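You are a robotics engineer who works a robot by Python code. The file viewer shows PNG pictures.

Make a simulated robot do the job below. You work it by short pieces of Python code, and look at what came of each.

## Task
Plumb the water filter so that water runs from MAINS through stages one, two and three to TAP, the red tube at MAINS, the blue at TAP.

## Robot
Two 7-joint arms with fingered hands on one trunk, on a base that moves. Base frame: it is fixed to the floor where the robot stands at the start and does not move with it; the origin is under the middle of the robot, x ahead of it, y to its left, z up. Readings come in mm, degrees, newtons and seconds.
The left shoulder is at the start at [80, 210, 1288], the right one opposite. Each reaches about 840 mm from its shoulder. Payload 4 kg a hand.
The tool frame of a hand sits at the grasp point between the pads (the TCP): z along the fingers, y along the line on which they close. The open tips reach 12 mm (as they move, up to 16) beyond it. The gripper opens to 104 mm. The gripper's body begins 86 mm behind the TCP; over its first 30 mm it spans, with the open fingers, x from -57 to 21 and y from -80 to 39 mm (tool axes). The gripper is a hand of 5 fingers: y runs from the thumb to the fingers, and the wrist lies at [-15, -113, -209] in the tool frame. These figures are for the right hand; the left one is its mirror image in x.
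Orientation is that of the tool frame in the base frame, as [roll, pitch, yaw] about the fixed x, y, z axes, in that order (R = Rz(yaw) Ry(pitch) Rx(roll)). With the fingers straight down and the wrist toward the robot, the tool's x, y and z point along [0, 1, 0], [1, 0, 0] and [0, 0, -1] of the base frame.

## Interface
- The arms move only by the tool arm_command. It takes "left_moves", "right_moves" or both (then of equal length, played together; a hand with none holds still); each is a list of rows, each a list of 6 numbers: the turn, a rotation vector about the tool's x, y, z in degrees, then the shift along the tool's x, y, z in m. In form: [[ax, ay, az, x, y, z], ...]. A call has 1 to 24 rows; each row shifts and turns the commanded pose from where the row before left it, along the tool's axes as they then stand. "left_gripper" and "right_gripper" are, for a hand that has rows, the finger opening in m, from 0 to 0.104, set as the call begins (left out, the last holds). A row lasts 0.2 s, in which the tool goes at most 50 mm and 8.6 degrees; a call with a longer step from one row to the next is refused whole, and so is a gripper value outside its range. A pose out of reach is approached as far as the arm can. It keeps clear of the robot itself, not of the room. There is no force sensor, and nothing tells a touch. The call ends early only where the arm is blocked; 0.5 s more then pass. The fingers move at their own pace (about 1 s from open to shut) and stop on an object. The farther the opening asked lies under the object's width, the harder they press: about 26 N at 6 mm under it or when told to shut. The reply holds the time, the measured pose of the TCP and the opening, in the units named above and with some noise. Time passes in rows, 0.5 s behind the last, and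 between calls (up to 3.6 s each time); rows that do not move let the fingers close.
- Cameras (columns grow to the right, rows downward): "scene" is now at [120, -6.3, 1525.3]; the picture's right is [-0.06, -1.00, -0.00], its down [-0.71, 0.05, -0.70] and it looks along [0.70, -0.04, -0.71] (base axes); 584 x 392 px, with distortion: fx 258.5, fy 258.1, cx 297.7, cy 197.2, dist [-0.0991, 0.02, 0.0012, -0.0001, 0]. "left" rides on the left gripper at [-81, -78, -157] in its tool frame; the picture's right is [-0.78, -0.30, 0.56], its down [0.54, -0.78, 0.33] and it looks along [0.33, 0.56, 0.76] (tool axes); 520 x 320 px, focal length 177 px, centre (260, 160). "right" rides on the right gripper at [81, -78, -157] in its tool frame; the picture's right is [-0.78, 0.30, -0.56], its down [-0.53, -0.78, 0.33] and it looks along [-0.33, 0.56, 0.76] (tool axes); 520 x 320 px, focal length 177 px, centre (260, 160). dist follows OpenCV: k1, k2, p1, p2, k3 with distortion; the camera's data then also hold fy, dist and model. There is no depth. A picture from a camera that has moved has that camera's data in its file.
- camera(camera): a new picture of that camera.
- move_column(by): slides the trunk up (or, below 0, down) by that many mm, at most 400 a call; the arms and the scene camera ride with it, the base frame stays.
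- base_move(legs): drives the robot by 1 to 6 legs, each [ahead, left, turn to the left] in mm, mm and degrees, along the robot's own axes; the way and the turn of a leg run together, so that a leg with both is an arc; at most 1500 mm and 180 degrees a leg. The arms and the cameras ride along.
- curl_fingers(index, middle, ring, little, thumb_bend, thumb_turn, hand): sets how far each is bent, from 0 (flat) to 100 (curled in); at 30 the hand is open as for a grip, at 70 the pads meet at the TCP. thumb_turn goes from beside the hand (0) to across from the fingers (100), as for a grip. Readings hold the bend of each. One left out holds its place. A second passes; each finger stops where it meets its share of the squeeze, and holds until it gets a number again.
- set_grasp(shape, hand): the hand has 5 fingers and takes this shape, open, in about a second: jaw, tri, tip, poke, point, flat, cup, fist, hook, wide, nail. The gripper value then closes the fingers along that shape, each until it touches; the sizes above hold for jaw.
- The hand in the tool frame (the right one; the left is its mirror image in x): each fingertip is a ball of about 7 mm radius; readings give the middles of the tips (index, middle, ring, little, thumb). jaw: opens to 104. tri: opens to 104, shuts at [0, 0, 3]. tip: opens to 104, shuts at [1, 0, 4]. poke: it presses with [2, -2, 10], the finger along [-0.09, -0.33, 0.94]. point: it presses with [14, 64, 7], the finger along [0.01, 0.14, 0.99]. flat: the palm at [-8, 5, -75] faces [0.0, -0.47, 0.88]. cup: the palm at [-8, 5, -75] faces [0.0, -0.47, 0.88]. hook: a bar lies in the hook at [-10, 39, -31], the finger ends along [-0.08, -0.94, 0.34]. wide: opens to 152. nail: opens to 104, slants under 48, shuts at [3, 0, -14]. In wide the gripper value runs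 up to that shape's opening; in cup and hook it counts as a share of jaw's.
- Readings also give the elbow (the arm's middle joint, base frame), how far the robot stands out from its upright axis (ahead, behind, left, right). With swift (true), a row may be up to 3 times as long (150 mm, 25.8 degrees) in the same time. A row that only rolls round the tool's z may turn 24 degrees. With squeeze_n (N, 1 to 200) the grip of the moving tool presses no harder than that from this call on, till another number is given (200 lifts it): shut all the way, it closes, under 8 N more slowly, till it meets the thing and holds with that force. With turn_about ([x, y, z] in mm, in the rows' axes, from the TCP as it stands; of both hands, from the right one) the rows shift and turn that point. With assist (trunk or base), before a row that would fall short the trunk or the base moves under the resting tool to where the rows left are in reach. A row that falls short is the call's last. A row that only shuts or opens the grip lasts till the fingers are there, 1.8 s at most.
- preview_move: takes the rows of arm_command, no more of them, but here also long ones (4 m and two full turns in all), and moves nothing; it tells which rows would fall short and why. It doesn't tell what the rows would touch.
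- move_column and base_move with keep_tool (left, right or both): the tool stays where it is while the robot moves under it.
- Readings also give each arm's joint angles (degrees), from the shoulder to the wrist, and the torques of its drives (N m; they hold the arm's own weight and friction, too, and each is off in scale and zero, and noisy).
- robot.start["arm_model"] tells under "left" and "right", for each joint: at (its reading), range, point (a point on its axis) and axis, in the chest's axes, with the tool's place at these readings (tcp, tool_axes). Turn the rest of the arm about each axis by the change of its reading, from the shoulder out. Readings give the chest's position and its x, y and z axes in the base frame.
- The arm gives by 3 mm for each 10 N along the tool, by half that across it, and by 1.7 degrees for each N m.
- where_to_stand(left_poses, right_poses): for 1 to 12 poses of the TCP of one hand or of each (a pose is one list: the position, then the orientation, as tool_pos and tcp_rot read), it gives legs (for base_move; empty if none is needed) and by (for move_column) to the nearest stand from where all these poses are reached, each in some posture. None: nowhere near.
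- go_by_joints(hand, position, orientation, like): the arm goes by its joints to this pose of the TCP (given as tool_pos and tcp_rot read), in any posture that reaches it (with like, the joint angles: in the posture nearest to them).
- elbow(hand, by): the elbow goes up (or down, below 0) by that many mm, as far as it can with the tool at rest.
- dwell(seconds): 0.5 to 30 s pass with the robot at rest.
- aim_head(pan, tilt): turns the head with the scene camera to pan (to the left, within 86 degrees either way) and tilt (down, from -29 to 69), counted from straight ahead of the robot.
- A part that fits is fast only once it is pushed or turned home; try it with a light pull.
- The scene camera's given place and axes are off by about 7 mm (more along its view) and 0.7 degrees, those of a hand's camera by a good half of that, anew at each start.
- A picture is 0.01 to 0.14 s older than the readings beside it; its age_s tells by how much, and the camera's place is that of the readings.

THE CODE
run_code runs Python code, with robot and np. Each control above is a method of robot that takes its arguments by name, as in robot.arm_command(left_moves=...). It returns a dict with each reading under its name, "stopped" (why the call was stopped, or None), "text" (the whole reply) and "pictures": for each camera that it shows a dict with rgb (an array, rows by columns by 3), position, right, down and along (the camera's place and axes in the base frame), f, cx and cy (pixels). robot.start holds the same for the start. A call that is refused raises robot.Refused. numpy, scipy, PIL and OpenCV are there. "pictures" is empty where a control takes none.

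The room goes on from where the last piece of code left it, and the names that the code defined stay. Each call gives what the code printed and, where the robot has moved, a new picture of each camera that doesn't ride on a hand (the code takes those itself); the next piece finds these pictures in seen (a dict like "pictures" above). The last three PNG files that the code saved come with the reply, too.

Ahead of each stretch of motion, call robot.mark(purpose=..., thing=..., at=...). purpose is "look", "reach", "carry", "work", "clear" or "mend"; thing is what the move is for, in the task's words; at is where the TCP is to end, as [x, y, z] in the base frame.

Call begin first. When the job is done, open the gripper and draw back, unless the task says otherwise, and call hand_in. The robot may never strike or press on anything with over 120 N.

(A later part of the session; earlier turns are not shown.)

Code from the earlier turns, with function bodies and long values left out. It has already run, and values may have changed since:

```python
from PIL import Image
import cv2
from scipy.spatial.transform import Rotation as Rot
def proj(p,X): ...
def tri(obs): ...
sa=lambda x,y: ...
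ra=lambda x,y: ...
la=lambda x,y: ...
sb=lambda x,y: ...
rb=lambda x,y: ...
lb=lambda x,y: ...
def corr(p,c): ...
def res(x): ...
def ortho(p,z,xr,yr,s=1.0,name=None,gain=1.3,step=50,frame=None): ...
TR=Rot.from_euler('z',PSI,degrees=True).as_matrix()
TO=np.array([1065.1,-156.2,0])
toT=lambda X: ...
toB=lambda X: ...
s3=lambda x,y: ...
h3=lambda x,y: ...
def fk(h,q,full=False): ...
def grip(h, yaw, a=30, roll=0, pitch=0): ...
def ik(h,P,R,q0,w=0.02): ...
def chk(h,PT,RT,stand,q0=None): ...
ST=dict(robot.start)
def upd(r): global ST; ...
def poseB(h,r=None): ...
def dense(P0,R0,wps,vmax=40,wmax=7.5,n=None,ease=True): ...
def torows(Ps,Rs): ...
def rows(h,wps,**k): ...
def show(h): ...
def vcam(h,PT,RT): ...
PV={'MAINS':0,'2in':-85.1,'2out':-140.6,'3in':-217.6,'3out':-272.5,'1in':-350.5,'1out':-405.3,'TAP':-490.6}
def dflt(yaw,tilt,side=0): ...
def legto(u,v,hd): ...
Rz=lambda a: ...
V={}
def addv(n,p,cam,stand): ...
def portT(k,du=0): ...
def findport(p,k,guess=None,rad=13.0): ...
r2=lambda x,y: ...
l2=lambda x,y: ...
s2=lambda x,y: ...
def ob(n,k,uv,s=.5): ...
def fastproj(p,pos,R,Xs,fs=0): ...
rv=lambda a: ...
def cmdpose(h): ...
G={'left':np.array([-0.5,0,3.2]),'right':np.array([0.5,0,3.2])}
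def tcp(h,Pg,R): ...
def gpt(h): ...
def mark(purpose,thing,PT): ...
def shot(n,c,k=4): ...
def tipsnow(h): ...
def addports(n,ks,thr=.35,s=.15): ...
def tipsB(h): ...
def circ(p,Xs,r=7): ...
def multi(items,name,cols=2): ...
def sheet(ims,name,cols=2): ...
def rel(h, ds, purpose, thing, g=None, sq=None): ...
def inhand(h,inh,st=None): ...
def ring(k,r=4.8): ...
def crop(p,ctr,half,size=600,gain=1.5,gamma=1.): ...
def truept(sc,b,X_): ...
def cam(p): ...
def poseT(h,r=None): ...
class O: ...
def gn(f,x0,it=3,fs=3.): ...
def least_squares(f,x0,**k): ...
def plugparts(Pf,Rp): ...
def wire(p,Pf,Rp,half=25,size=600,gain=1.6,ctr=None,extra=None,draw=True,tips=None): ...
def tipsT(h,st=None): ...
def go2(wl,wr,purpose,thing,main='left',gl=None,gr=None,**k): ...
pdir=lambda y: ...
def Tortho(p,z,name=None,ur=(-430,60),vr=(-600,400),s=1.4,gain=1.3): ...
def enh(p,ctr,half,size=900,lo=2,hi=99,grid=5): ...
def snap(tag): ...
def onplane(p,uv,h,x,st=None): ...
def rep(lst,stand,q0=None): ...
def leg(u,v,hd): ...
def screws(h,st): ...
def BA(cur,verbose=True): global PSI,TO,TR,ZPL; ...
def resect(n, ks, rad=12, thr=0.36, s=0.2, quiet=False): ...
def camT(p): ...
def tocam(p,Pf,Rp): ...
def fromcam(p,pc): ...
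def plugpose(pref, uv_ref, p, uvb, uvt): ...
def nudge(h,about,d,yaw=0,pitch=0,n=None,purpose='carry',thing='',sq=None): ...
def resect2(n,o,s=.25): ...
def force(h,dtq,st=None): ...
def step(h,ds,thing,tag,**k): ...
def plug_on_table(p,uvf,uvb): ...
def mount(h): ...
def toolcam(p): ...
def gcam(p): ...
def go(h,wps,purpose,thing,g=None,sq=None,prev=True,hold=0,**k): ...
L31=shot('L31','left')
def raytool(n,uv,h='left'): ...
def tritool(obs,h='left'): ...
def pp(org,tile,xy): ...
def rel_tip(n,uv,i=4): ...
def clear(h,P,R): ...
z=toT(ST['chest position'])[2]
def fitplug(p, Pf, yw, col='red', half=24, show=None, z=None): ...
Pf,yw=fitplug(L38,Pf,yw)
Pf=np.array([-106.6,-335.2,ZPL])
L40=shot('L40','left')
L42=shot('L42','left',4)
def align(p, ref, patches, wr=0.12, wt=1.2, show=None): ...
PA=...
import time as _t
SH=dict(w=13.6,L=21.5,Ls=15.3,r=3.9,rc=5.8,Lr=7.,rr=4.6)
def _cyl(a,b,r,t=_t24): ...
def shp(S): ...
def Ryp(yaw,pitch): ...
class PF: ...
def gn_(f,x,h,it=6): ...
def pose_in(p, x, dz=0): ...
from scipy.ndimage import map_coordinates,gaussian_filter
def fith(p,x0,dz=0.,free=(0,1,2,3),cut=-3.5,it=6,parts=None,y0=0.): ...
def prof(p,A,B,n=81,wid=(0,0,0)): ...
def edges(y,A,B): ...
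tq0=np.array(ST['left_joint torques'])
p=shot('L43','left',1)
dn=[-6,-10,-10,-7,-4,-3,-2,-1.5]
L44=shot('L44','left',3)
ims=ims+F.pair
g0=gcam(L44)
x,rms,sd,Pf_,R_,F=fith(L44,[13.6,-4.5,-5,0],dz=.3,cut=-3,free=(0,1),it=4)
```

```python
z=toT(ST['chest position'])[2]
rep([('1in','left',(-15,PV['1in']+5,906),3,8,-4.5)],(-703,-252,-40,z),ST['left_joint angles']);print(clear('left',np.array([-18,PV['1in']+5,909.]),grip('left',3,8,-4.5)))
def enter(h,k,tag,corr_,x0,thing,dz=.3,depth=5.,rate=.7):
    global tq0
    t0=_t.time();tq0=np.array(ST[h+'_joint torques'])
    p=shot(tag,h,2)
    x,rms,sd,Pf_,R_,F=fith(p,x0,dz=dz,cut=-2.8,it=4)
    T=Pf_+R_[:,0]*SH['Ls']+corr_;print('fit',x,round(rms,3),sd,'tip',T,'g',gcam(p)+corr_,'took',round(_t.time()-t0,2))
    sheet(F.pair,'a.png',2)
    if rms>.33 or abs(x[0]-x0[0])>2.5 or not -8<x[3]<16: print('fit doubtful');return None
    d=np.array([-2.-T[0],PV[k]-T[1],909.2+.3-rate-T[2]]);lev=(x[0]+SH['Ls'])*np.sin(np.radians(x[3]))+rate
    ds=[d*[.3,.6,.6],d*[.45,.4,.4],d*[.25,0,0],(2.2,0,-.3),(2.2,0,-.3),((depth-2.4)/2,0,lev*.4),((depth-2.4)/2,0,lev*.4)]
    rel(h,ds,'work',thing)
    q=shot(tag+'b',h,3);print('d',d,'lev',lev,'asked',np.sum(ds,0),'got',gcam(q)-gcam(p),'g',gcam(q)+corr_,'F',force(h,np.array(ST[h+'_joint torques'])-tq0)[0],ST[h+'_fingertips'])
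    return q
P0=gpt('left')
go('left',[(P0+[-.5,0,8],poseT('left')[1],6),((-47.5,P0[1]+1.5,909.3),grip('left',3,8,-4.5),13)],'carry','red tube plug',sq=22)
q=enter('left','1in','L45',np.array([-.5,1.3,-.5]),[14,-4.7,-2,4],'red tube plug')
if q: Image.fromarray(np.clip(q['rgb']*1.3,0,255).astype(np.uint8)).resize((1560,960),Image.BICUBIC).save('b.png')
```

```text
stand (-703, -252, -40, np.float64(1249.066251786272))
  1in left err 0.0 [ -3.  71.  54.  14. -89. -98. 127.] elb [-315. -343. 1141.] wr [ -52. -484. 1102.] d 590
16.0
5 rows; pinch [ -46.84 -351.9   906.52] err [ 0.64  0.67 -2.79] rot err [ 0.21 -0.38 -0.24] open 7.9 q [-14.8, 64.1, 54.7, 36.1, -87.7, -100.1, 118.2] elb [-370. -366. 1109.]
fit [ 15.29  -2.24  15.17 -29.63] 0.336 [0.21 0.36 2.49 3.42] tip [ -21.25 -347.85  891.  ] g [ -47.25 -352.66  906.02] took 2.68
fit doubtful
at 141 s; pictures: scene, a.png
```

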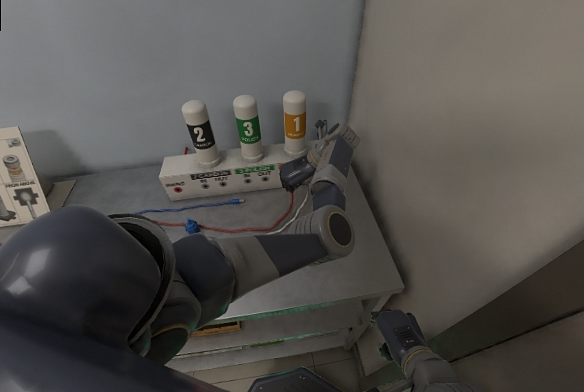

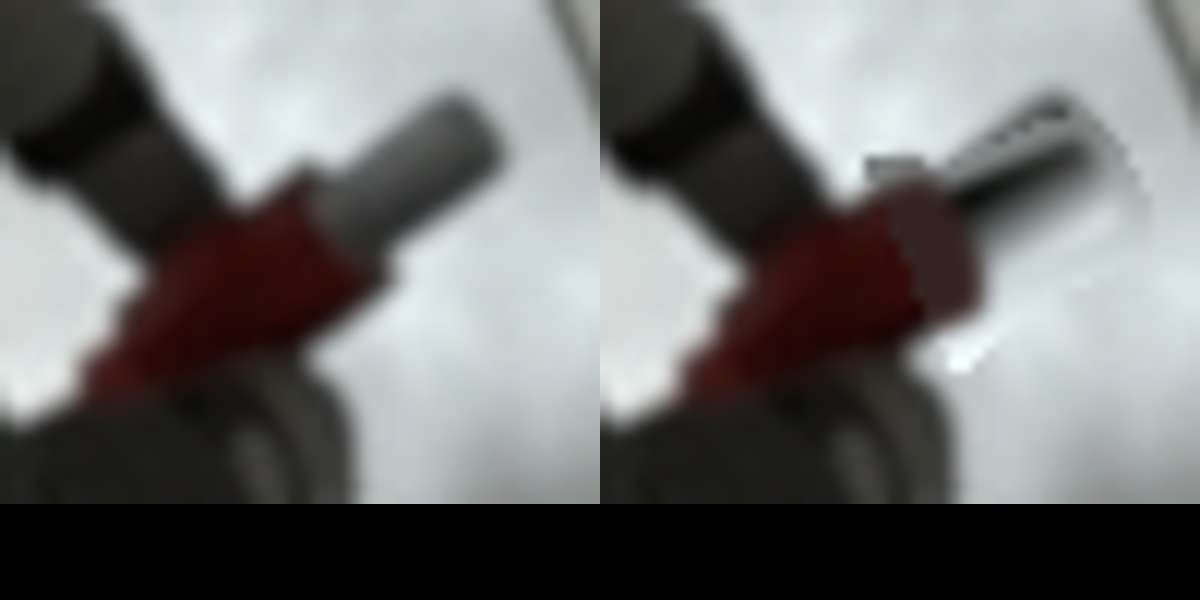

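```python
p=V['L45'];print(ST['left_fingertips'],ST['left_bend'],ST['t'])
for x0 in([15,-4,10,5],[15,-4,14,0],[15,-3,5,12]):
    t0=_t.time();x,rms,sd,Pf_,R_,F=fith(p,x0,dz=.3,cut=-2.8,it=8);print(x,rms,sd,Pf_+R_[:,0]*SH['Ls'],_t.time()-t0)
sheet([enh(L43:=V['L43'],(268,190),30,600),enh(L44,(268,190),30,600),enh(p,(268,190),30,600)]+F.pair,'a.png',3)
S=seen['scene'];Image.fromarray(S['rgb']).crop((150,110,380,290)).resize((1380,1080),Image.BICUBIC).save('b.png')
```

```text
[[-0.7, 9.7, 4.2], [8.4, -1.8, -58.6], [25.6, -3.6, -65.9], [36.8, -4.5, -71.6], [-2.8, -14.7, 4.0]] [67.0, 100.0, 100.0, 100.0, 66.0, 100.0] 140.4
[16.38 -4.63  5.63 12.14] 0.09964689735521895 [0.08 0.08 0.57 0.75] [ -15.54 -355.51  913.56] 0.22430038452148438
[16.36 -4.64  5.69 12.17] 0.10076870211497958 [0.08 0.08 0.49 0.7 ] [ -15.56 -355.49  913.58] 0.21472764015197754
[16.43 -4.66  5.34 12.76] 0.1052079681045327 [0.09 0.08 0.52 0.74] [ -15.55 -355.7   913.92] 0.2567253112792969
at 141 s; pictures: a.png, b.png
```

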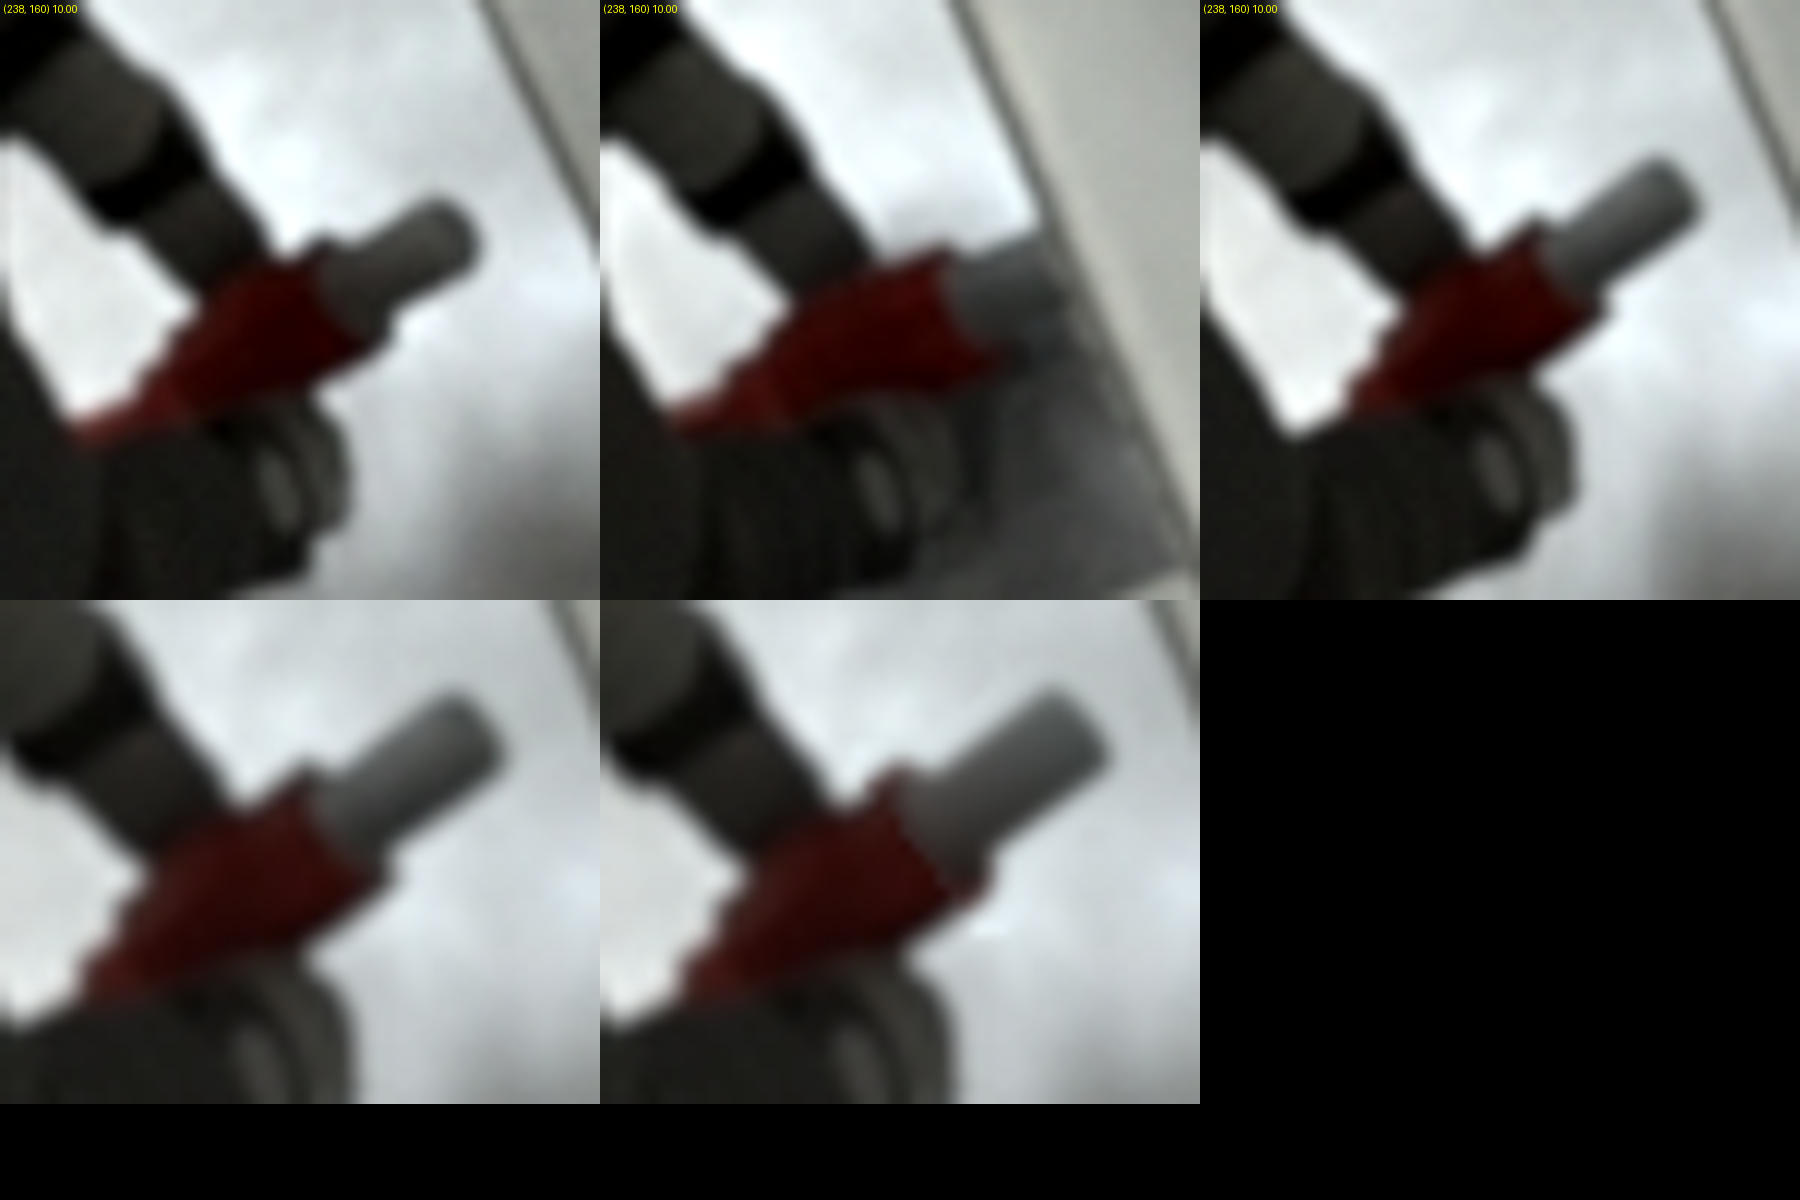

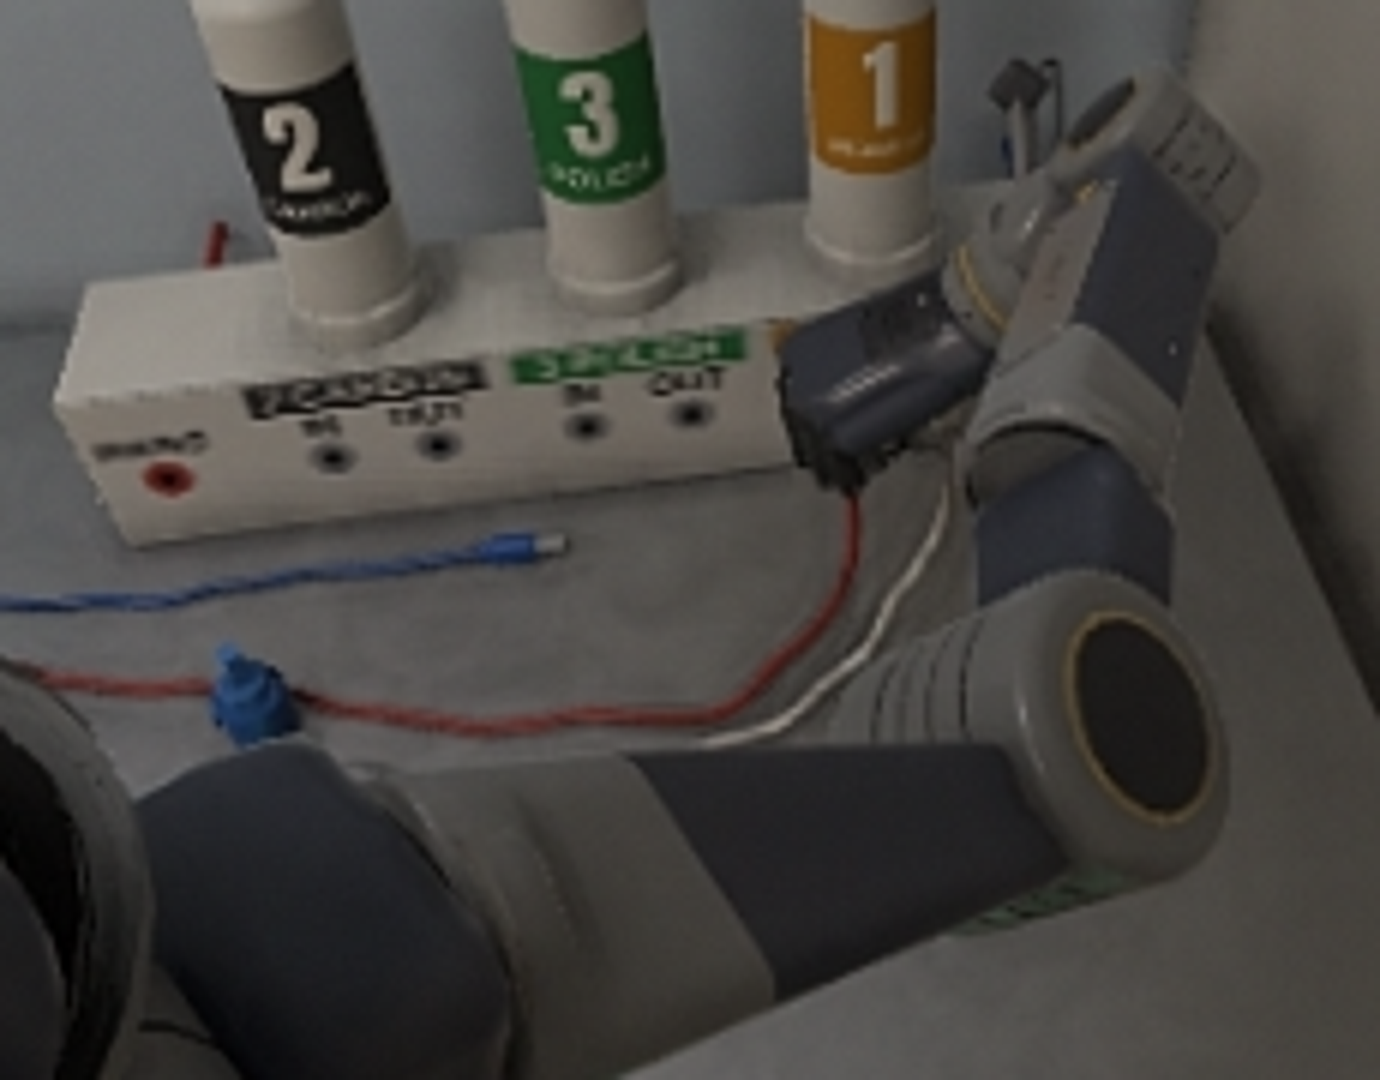

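```python
def fitbest(p,starts,dz=.3,y0=0.):
    F=PF(p);Q=gcam(p);parts=shp(SH);best=None
    F.setmask(Q+Rz(y0)@[0,starts[0][1],dz]+Ryp(y0+starts[0][2],starts[0][3])[:,0]*starts[0][0],Ryp(y0+starts[0][2],starts[0][3]),parts,-2.)
    F.w=cv2.dilate(F.w.astype(np.uint8),np.ones((3,3),np.uint8))&(F.al>-2)>0
    def c(x):
        R_=Ryp(y0+x[2],x[3]);return np.mean(F.res(Q+Rz(y0)@[0,x[1],dz]+R_[:,0]*x[0],R_,parts)**2)
    return fith(p,min(starts,key=c),dz=dz,cut=-2.8,it=4,y0=y0)
def pathrows(h,poses):
    # poses: (pinch shift, rotation) in the table frame relative to now, one row each
    P,R=poseT(h);Q=P+R@G[h];rw=[];Pp,Rp_=P,R
    for d,M in poses:
        Rn=M@R;Pn=Q+np.array(d,float)-Rn@G[h]
        rw.append([float(x) for x in np.r_[np.degrees(Rot.from_matrix(Rp_.T@Rn).as_rotvec()),Rp_.T@(Pn-Pp)/1000]]);Pp,Rp_=Pn,Rn
    return rw,Pp
def runrows(h,poses,purpose,thing,g=None,sq=None):
    rw,Pe=pathrows(h,poses);mark(purpose,thing,Pe);a={h+'_moves':rw}
    if g is not None:a[h+'_gripper']=g/1000
    if sq is not None:a['squeeze_n']=sq
    r=upd(robot.arm_command(**a))
    if r['stopped']: print('STOPPED',r['stopped'])
    return r
def tiltin(h,k,tag,corr_,x0,thing,dz=.3,dyaw=None,dpitch=0.,high=1.3,rate=.5,depth=5.,back=4.):
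    global tq0
    tq0=np.array(ST[h+'_joint torques']);p=shot(tag,h,1)
    st=[np.array(x0)+[0,0,a,b] for a in(0,-4,4,-8,8) for b in(0,-7,7)]
    x,rms,sd,Pf_,R_,F=fitbest(p,st,dz)
    T=Pf_+R_[:,0]*SH['Ls']+corr_;Q=gcam(p)+corr_;print('fit',x,round(rms,3),sd,'tip',T,'g',Q)
    if rms>.3 or abs(x[0]-x0[0])>3.5 or not -10<x[3]<26: print('fit doubtful');sheet(F.pair,'a.png',2);return None
    dyaw=float(np.clip(-x[2],-4,4)) if dyaw is None else dyaw
    M=Ryp(dyaw,dpitch);arm=M@(T-Q);H=portT(k);th=x[3]+dpitch
    at=lambda u,z:np.array([u,H[1],H[2]+z-rate])-arm-Q
    d1=at(-3.,high);I=np.eye(3);lev=arm[2]+rate-dz;Lh=np.linalg.norm(arm[[0,2]])-arm[0]
    ps=[(d1*[.35,.6,.6],Ryp(dyaw*.6,dpitch*.6)),(d1*[.8,1,1],M),(d1,M),(at(-.5,high),M),(at(1.2,high-.3),M),(at(2,high-1.5),M),(at(2.5,high-2.8),M)]
    e=at(2.5,0)
    for s in(.25,.6,1.): ps.append((e+[(depth-2.5-Lh)*s,0,lev*s],Ryp(dyaw,dpitch+back*s)))
    runrows(h,ps,'work',thing);sheet(F.pair,'a.png',2)
    q=shot(tag+'b',h,3);print('asked',ps[-1][0],'got',gcam(q)-gcam(p),'g',gcam(q)+corr_,'tip depth if in',(gcam(q)+corr_)[0]+x[0]+SH['Ls'],'F',force(h,np.array(ST[h+'_joint torques'])-tq0)[0],ST[h+'_fingertips'])
    return q
x,rms,sd,Pf_,R_,F=fitbest(V['L45'],[np.array([14,-4.7,-2,4.])+[0,0,a,b] for a in(0,-4,4,-8,8) for b in(0,-7,7)]);print('test',x,rms)
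assert rms<.15
q=tiltin('left','1in','L46',np.array([-.5,1.3,-.5]),[16.4,-4.6,5.5,17],'red tube plug',dpitch=-3,back=6)
if q: Image.fromarray(np.clip(q['rgb']*1.3,0,255).astype(np.uint8)).resize((1560,960),Image.BICUBIC).save('b.png')
```

```text
test [16.53 -4.68  4.79 13.75] 0.10526311077320456
fit [16.56 -5.26 -1.07 15.3 ] 0.121 [0.12 0.08 0.47 0.7 ] tip [ -16.16 -358.58  914.64] g [ -47.27 -352.74  905.83]
asked [19.83  0.13  3.05] got [19.49  0.02  1.91] g [ -27.78 -352.72  907.74] tip depth if in 4.476167087225473 F [ 0.92 -1.11  2.97] [[-1.8, 10.0, 3.8], [8.4, -1.8, -58.6], [25.6, -3.6, -65.9], [36.8, -4.5, -71.6], [-0.2, -16.1, 3.9]]
at 143 s; pictures: scene, a.png, b.png
```

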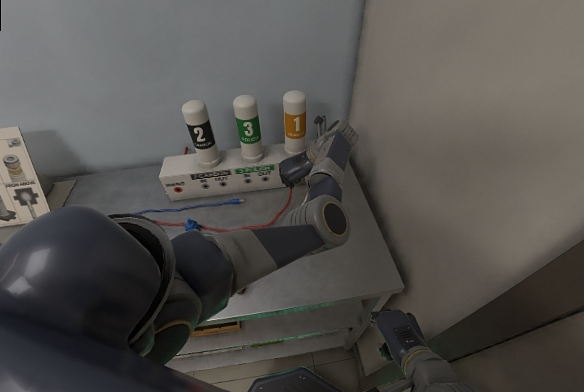

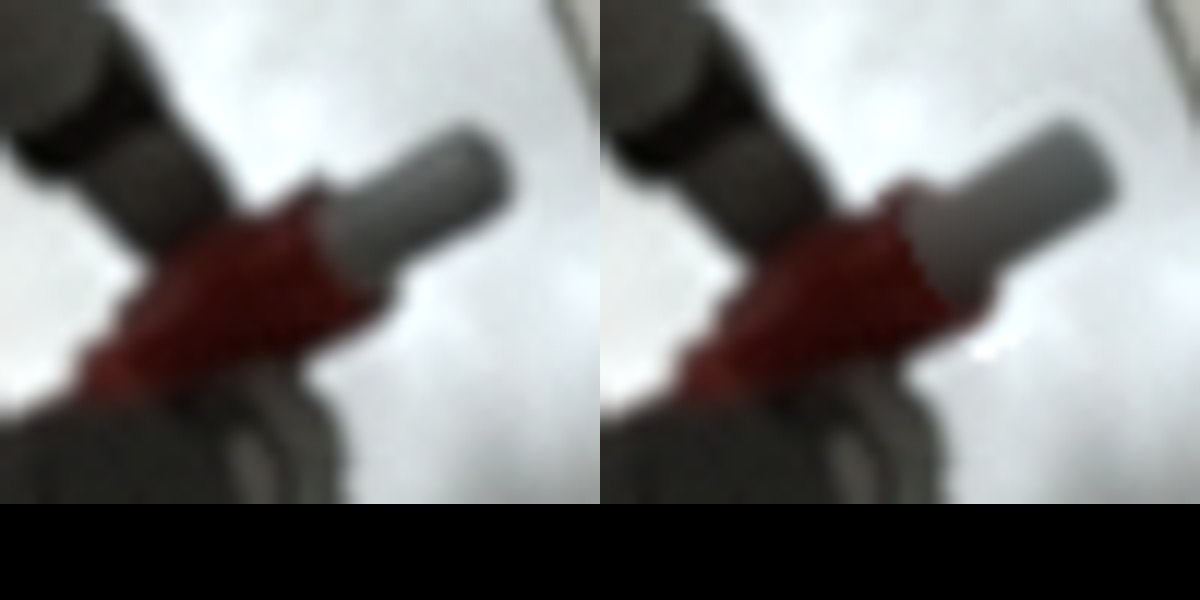

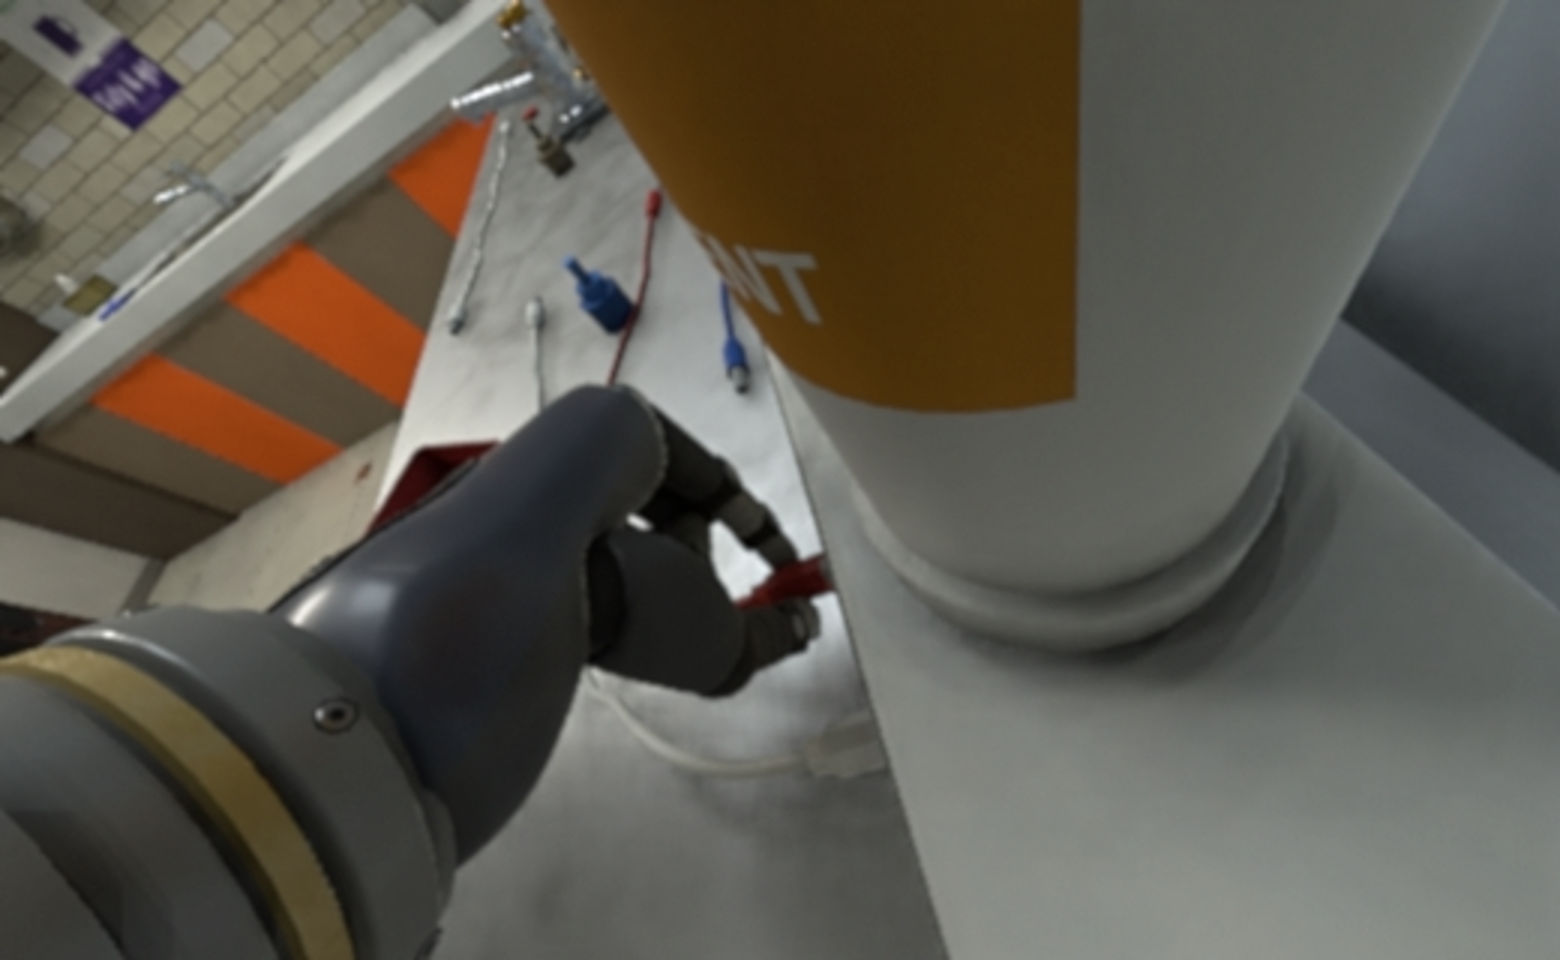

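```python
def push(h,ps,tag,corr_,thing,**k):
    runrows(h,ps,'work',thing,**k);q=shot(tag,h,3);ft=ST[h+'_fingertips']
    print(tag,'g',gcam(q)+corr_,'F',force(h,np.array(ST[h+'_joint torques'])-tq0)[0],ft[0],ft[4],ST[h+'_opening']);return q
c_=np.array([-.5,1.3,-.5]);q0_=V['L46b']
q=push('left',[((1.5,0,.5),Ryp(0,2.5)),((3,0,.8),Ryp(0,5)),((4.5,0,1),Ryp(0,7.5)),((6,0,1),Ryp(0,10)),((7.5,0,1),Ryp(0,12))],'L47',c_,'red tube plug')
print(np.array(ST['left_joint torques']),tq0)
sheet([enh(q0_,(270,190),30,800),enh(q,(270,190),30,800),wire(q,np.array([-6,PV['1in'],909.2]),Rz(0),half=30,size=800,gain=2,ctr=(270,190),extra=[ring('1in')])],'a.png',2)
```

```text
L47 g [ -23.4  -350.79  909.9 ] F [ 5.37 -2.    4.76] [-1.7, 7.5, 3.8] [1.7, -12.9, 3.3] 6.7
[ 0.24 22.28 -5.2   7.29 -1.93  1.26  0.32] [ 0.88 19.68 -2.65  4.81 -1.11 -0.24  0.14]
at 145 s; pictures: scene, a.png
```

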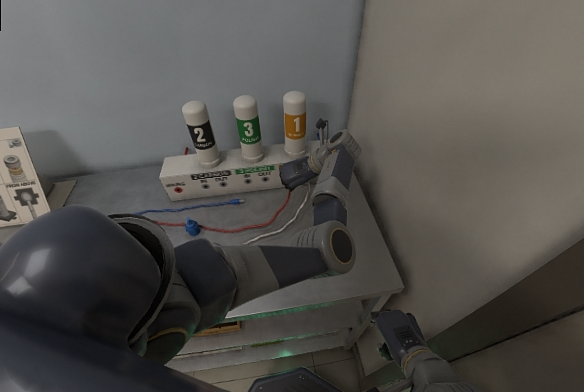

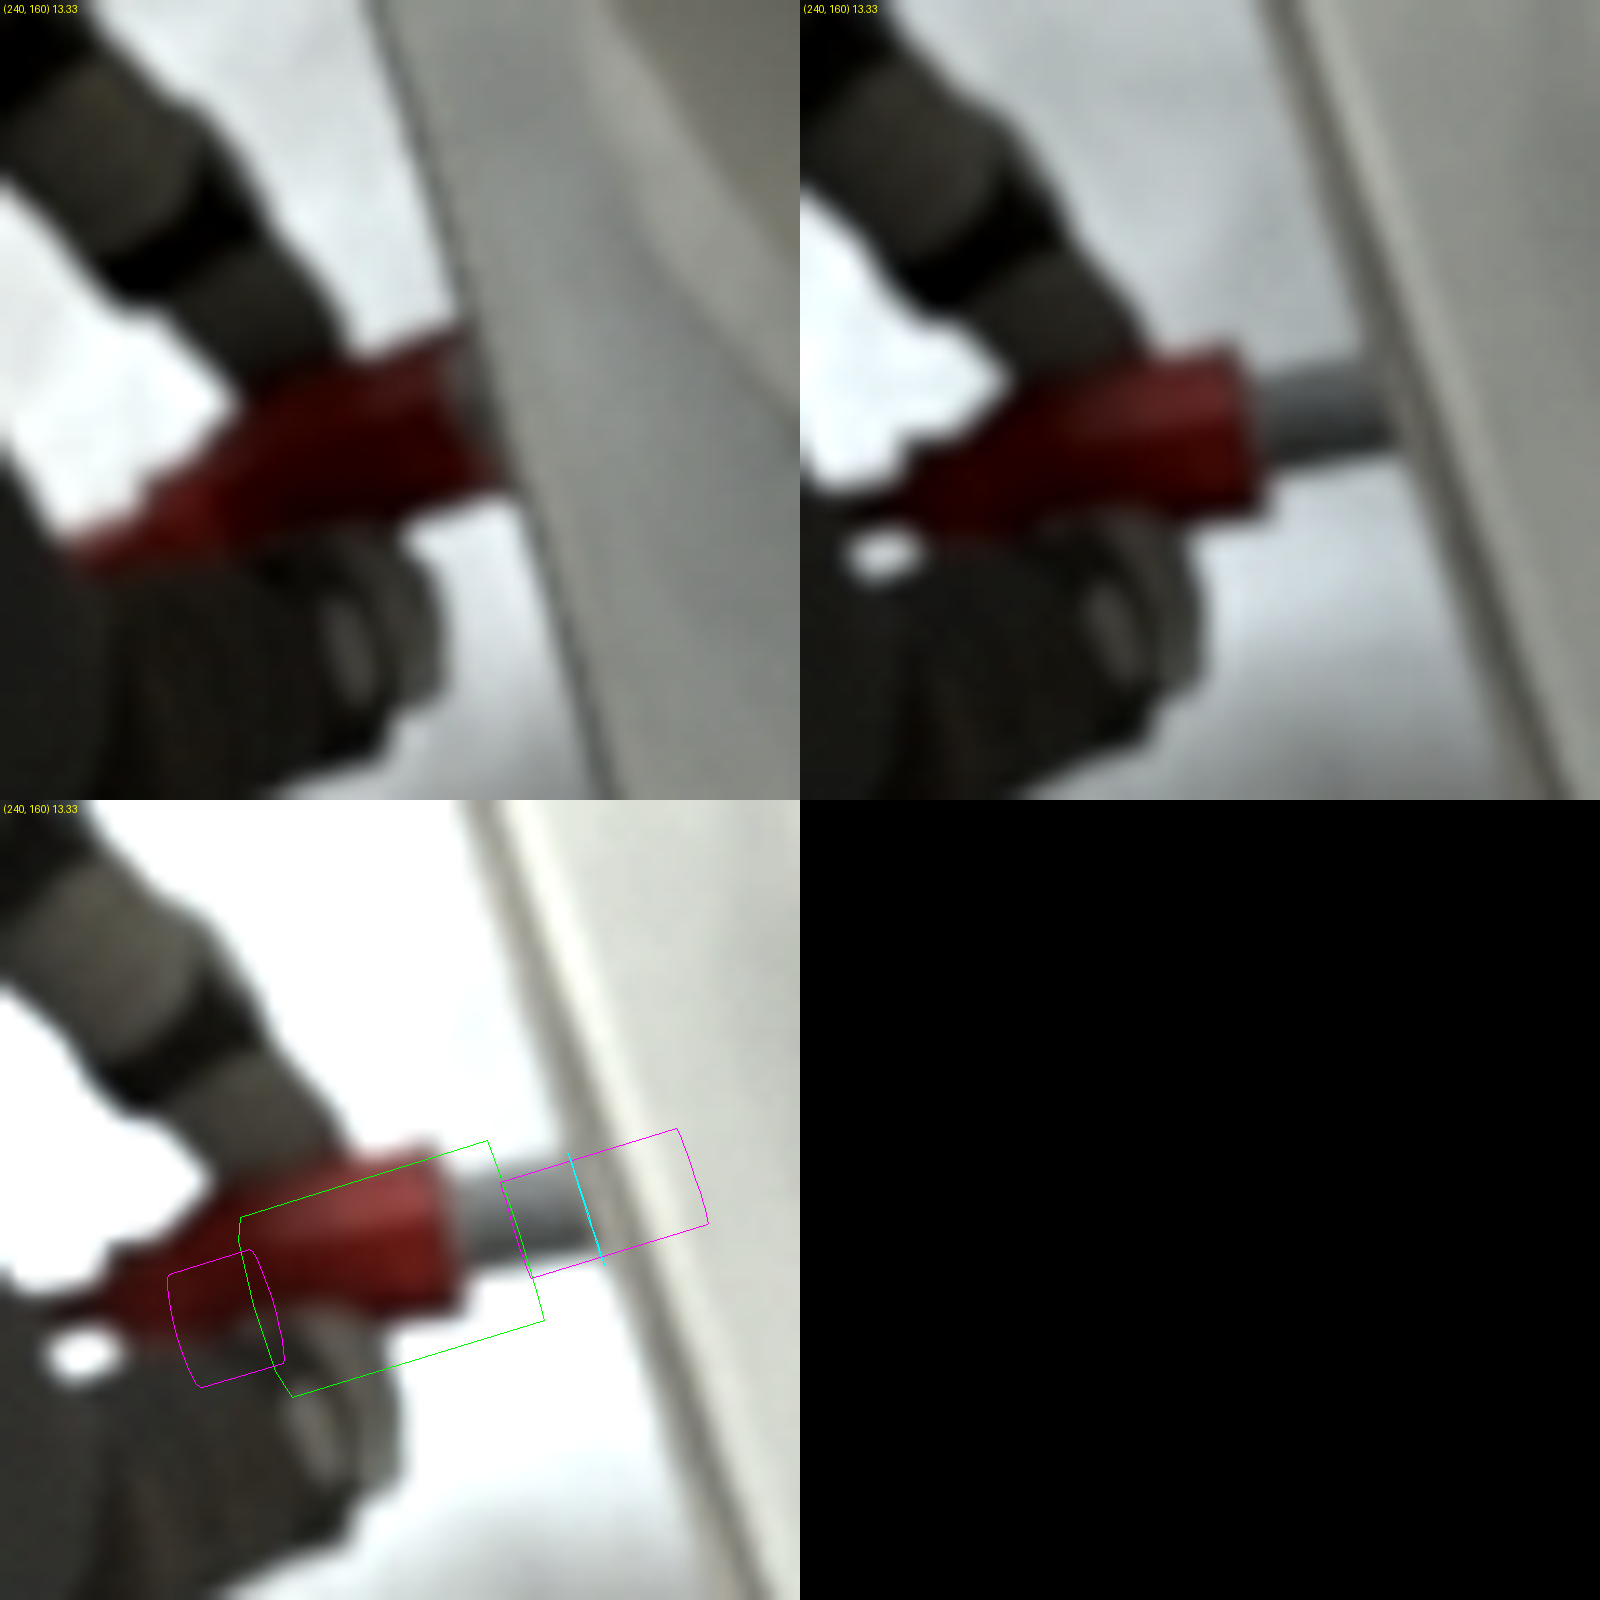

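```python
I3=np.eye(3)
q=push('left',[((0,-1.8,-.6),I3),((.5,-3,-1),I3),((2.5,-3.2,-1),I3),((4.5,-3.2,-1),I3)],'L48',c_,'red tube plug')
def look(q,k,name='a.png'):
    sheet([enh(q,(270,190) if q['cam']=='left' else (250,190),30,800),wire(q,np.array([-6,PV[k],909.2]),Rz(0),half=30,size=800,gain=1.8,ctr=(270,190) if q['cam']=='left' else (250,190),extra=[ring(k)])],name,2)
look(q,'1in')
```

```text
L48 g [ -19.26 -354.93  908.37] F [ 5.73 -1.65  4.85] [-1.5, 8.4, 3.8] [-0.3, -13.5, 2.7] 6.8
at 146 s; pictures: scene, a.png
```

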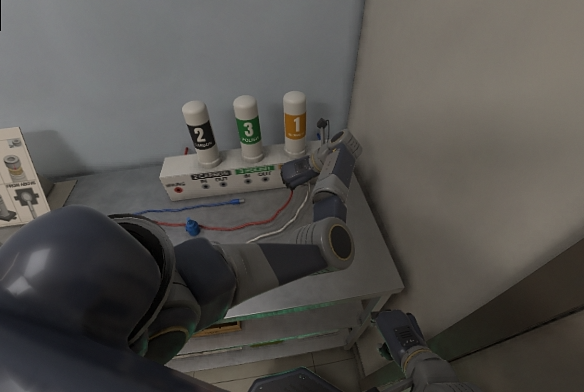

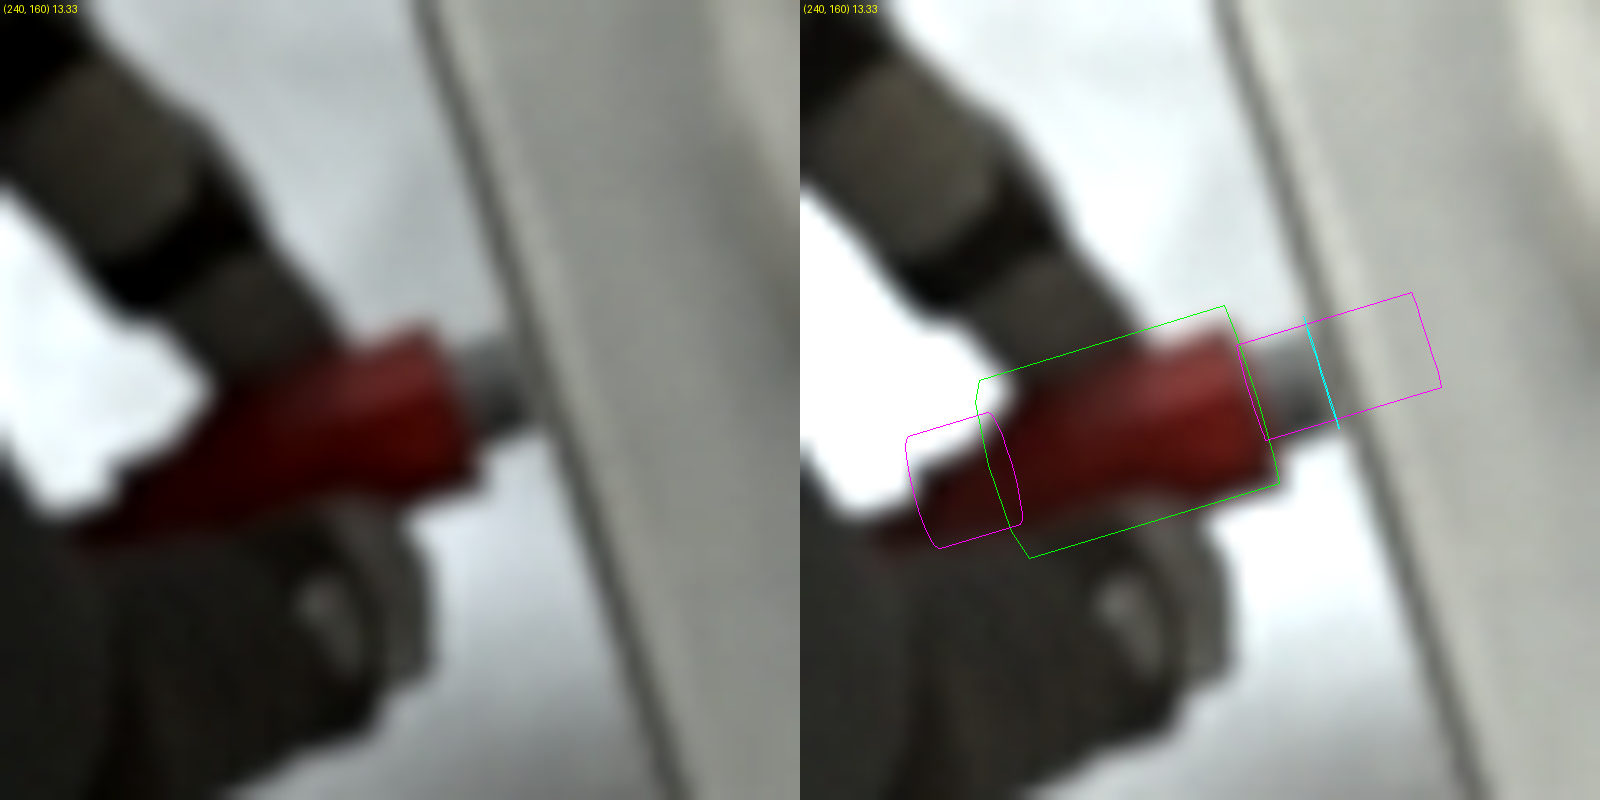

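```python
qa=push('left',[((1.3,.3,0),I3),((2.5,.5,0),I3)],'L49',c_,'red tube plug')
qb=push('left',[((-3,0,0),I3),((-6.5,0,0),I3),((-9,0,0),I3),((-11,0,0),I3)],'L50',c_,'red tube plug')
sheet([wire(q,np.array([-6,PV['1in'],909.2]),Rz(0),half=30,size=600,gain=1.8,ctr=(270,190),extra=[ring('1in')]) for q in(V['L48'],qa,qb)],'a.png',3)
```

```text
L49 g [ -19.   -355.37  908.41] F [ 8.56 -1.69  4.75] [-1.5, 8.4, 3.8] [-0.3, -13.5, 2.7] 6.8
L50 g [ -20.75 -354.15  908.38] F [-3.77 -0.04  1.02] [-1.4, 8.2, 2.8] [-2.3, -13.9, 2.8] 6.8
at 148 s; pictures: scene, a.png
```

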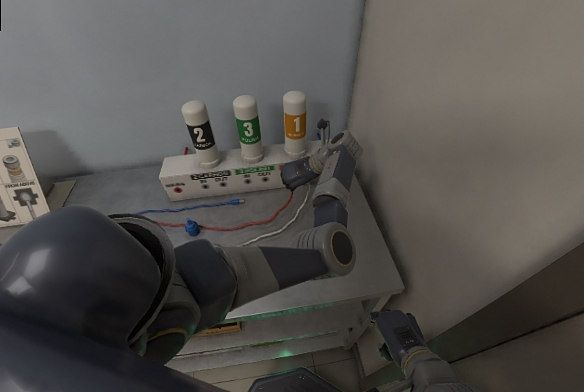

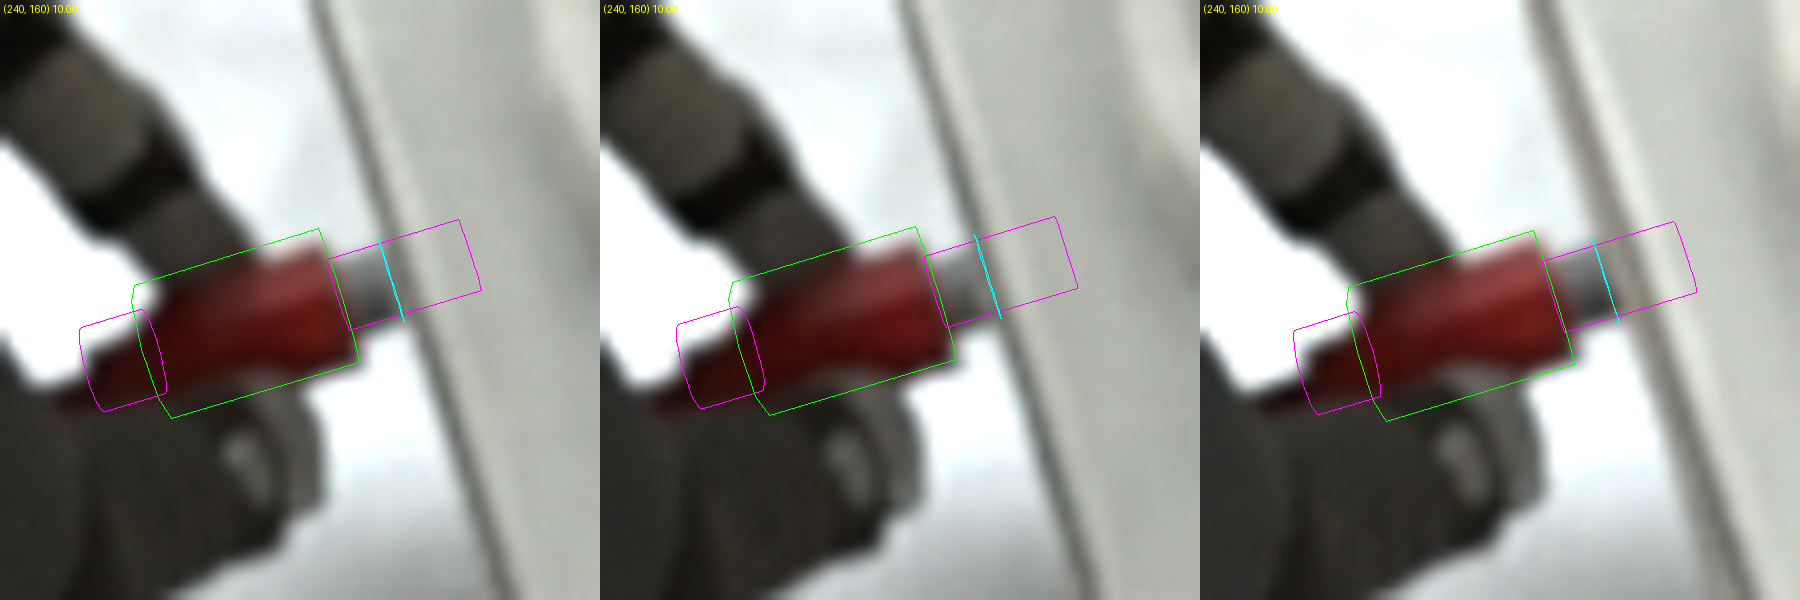

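```python
P0=gpt('left')
W=[((-50,-350,948),grip('left',-2,20,-2),14),((-200,-120,968),grip('left',-55,12,0),42),((-330,95,915),grip('left',-90,7,0),40),((-341.5,114,888),grip('left',-90,7,0),16)]
w=[(tcp('left',x[0],x[1]),)+tuple(x[1:]) for x in W]
r=robot.preview_move(left_moves=rows('left',w,n=24));print(r['text'][:900])
assert r['text'].startswith('every row')
rel('left',[(2.5,0,0),(2,0,0)],'clear','red tube plug')
go('left',W,'reach','second white tube plug',g=30,hold=2,wmax=8)
L51=shot('L51','left');resect('L51',['MAINS','2in','2out','3in','3out'],thr=.45)
Image.fromarray(np.clip(L51['rgb']*1.3,0,255).astype(np.uint8)).resize((1560,960),Image.BICUBIC).save('b.png')
print(gcam(L51))
Pf=np.array([-341.5,99.3,ZPL]);yw=-90
sheet([wire(L51,Pf,Rz(yw),half=35,size=800,gain=1.8,tips='left'),enh(L51,proj(cam(L51),toB(Pf)),35,800)],'a.png')
```

```text
every row is in reach
left fingertips at the last pose, as now bent (base frame): [[712.0, -111.0, 889.0], [699.0, -97.0, 950.0], [693.0, -80.0, 953.0], [690.0, -68.0, 958.0], [690.0, -116.0, 889.0]]
pinch [ -18.06 -355.54  908.83] moved [ 1.66  0.22 -2.1 ] turn [-0.1   0.09  0.06] open 6.8 stopped None tq [0.89, 19.08, -3.81, 5.75, -1.44, -0.04, 0.21]
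Traceback (most recent call last):
  File "code95", line 7, in <module>
    go('left',W,'reach','second white tube plug',g=30,hold=2,wmax=8)
    ~~^^^^^^^^^^^^^^^^^^^^^^^^^^^^^^^^^^^^^^^^^^^^^^^^^^^^^^^^^^^^^^
  File "code59", line 27, in go
    r=upd(robot.arm_command(**a))
          ~~~~~~~~~~~~~~~~~^^^^^
Refused: row 12 steps farther than a row can; nothing moved
at 148 s; pictures: scene
```

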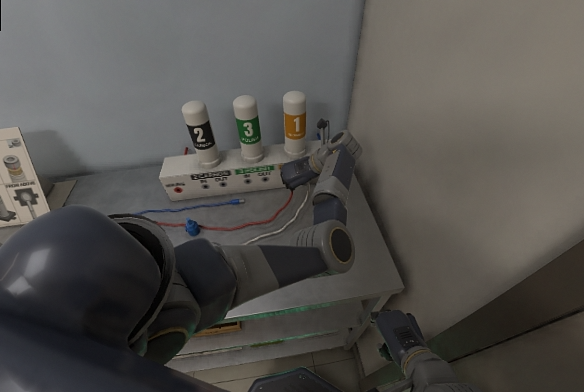

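```python
def fixrows(rw):
    out=[]
    for r in rw:
        r=np.array(r);n=int(np.ceil(max(np.linalg.norm(r[:3])/8.5,np.linalg.norm(r[3:])/.0495,1e-9)))
        if n<=1: out.append([float(x) for x in r]);continue
        for i in range(n):
            M=Rot.from_rotvec(np.radians(r[:3])*i/n).as_matrix();out.append([float(x) for x in np.r_[r[:3]/n,M.T@r[3:]/n]])
    return out
_rows=rows
def rows(h,w,**k):
    if k.get('n'): return _rows(h,w,**k)
    rw=_rows(h,w,**k);n=len(rw)
    while max(np.linalg.norm(r[:3])/8.5 for r in rw)>1 or max(np.linalg.norm(r[3:])/.0495 for r in rw)>1:
        n+=1;rw=_rows(h,w,**{**k,'n':n})
    return rw
go('left',W,'reach','second white tube plug',g=30,hold=2,wmax=8)
L51=shot('L51','left');resect('L51',['MAINS','2in','2out','3in','3out'],thr=.45)
Image.fromarray(np.clip(L51['rgb']*1.3,0,255).astype(np.uint8)).resize((1560,960),Image.BICUBIC).save('b.png')
print(gcam(L51))
Pf=np.array([-341.5,99.3,ZPL]);yw=-90
sheet([wire(L51,Pf,Rz(yw),half=35,size=800,gain=1.8,tips='left'),enh(L51,proj(cam(L51),toB(Pf)),35,800)],'a.png')
```

```text
25 rows; pinch [-343.67  111.55  890.28] err [-2.17 -2.45  2.28] rot err [0.02 0.03 0.29] open 28.8 q [-7.9, -19.2, 118.2, 105.2, 54.7, -98.9, -51.4] elb [-583.  -86.  962.]
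  L51 MAINS [251.89   6.88] [ 1.31 -1.  ] 0.33
L51 e [-0.1  -0.13 -0.12 -0.98  0.46  0.35] ['MAINS']
[-344.3   111.22  889.67]
at 156 s; pictures: scene, b.png, a.png
```

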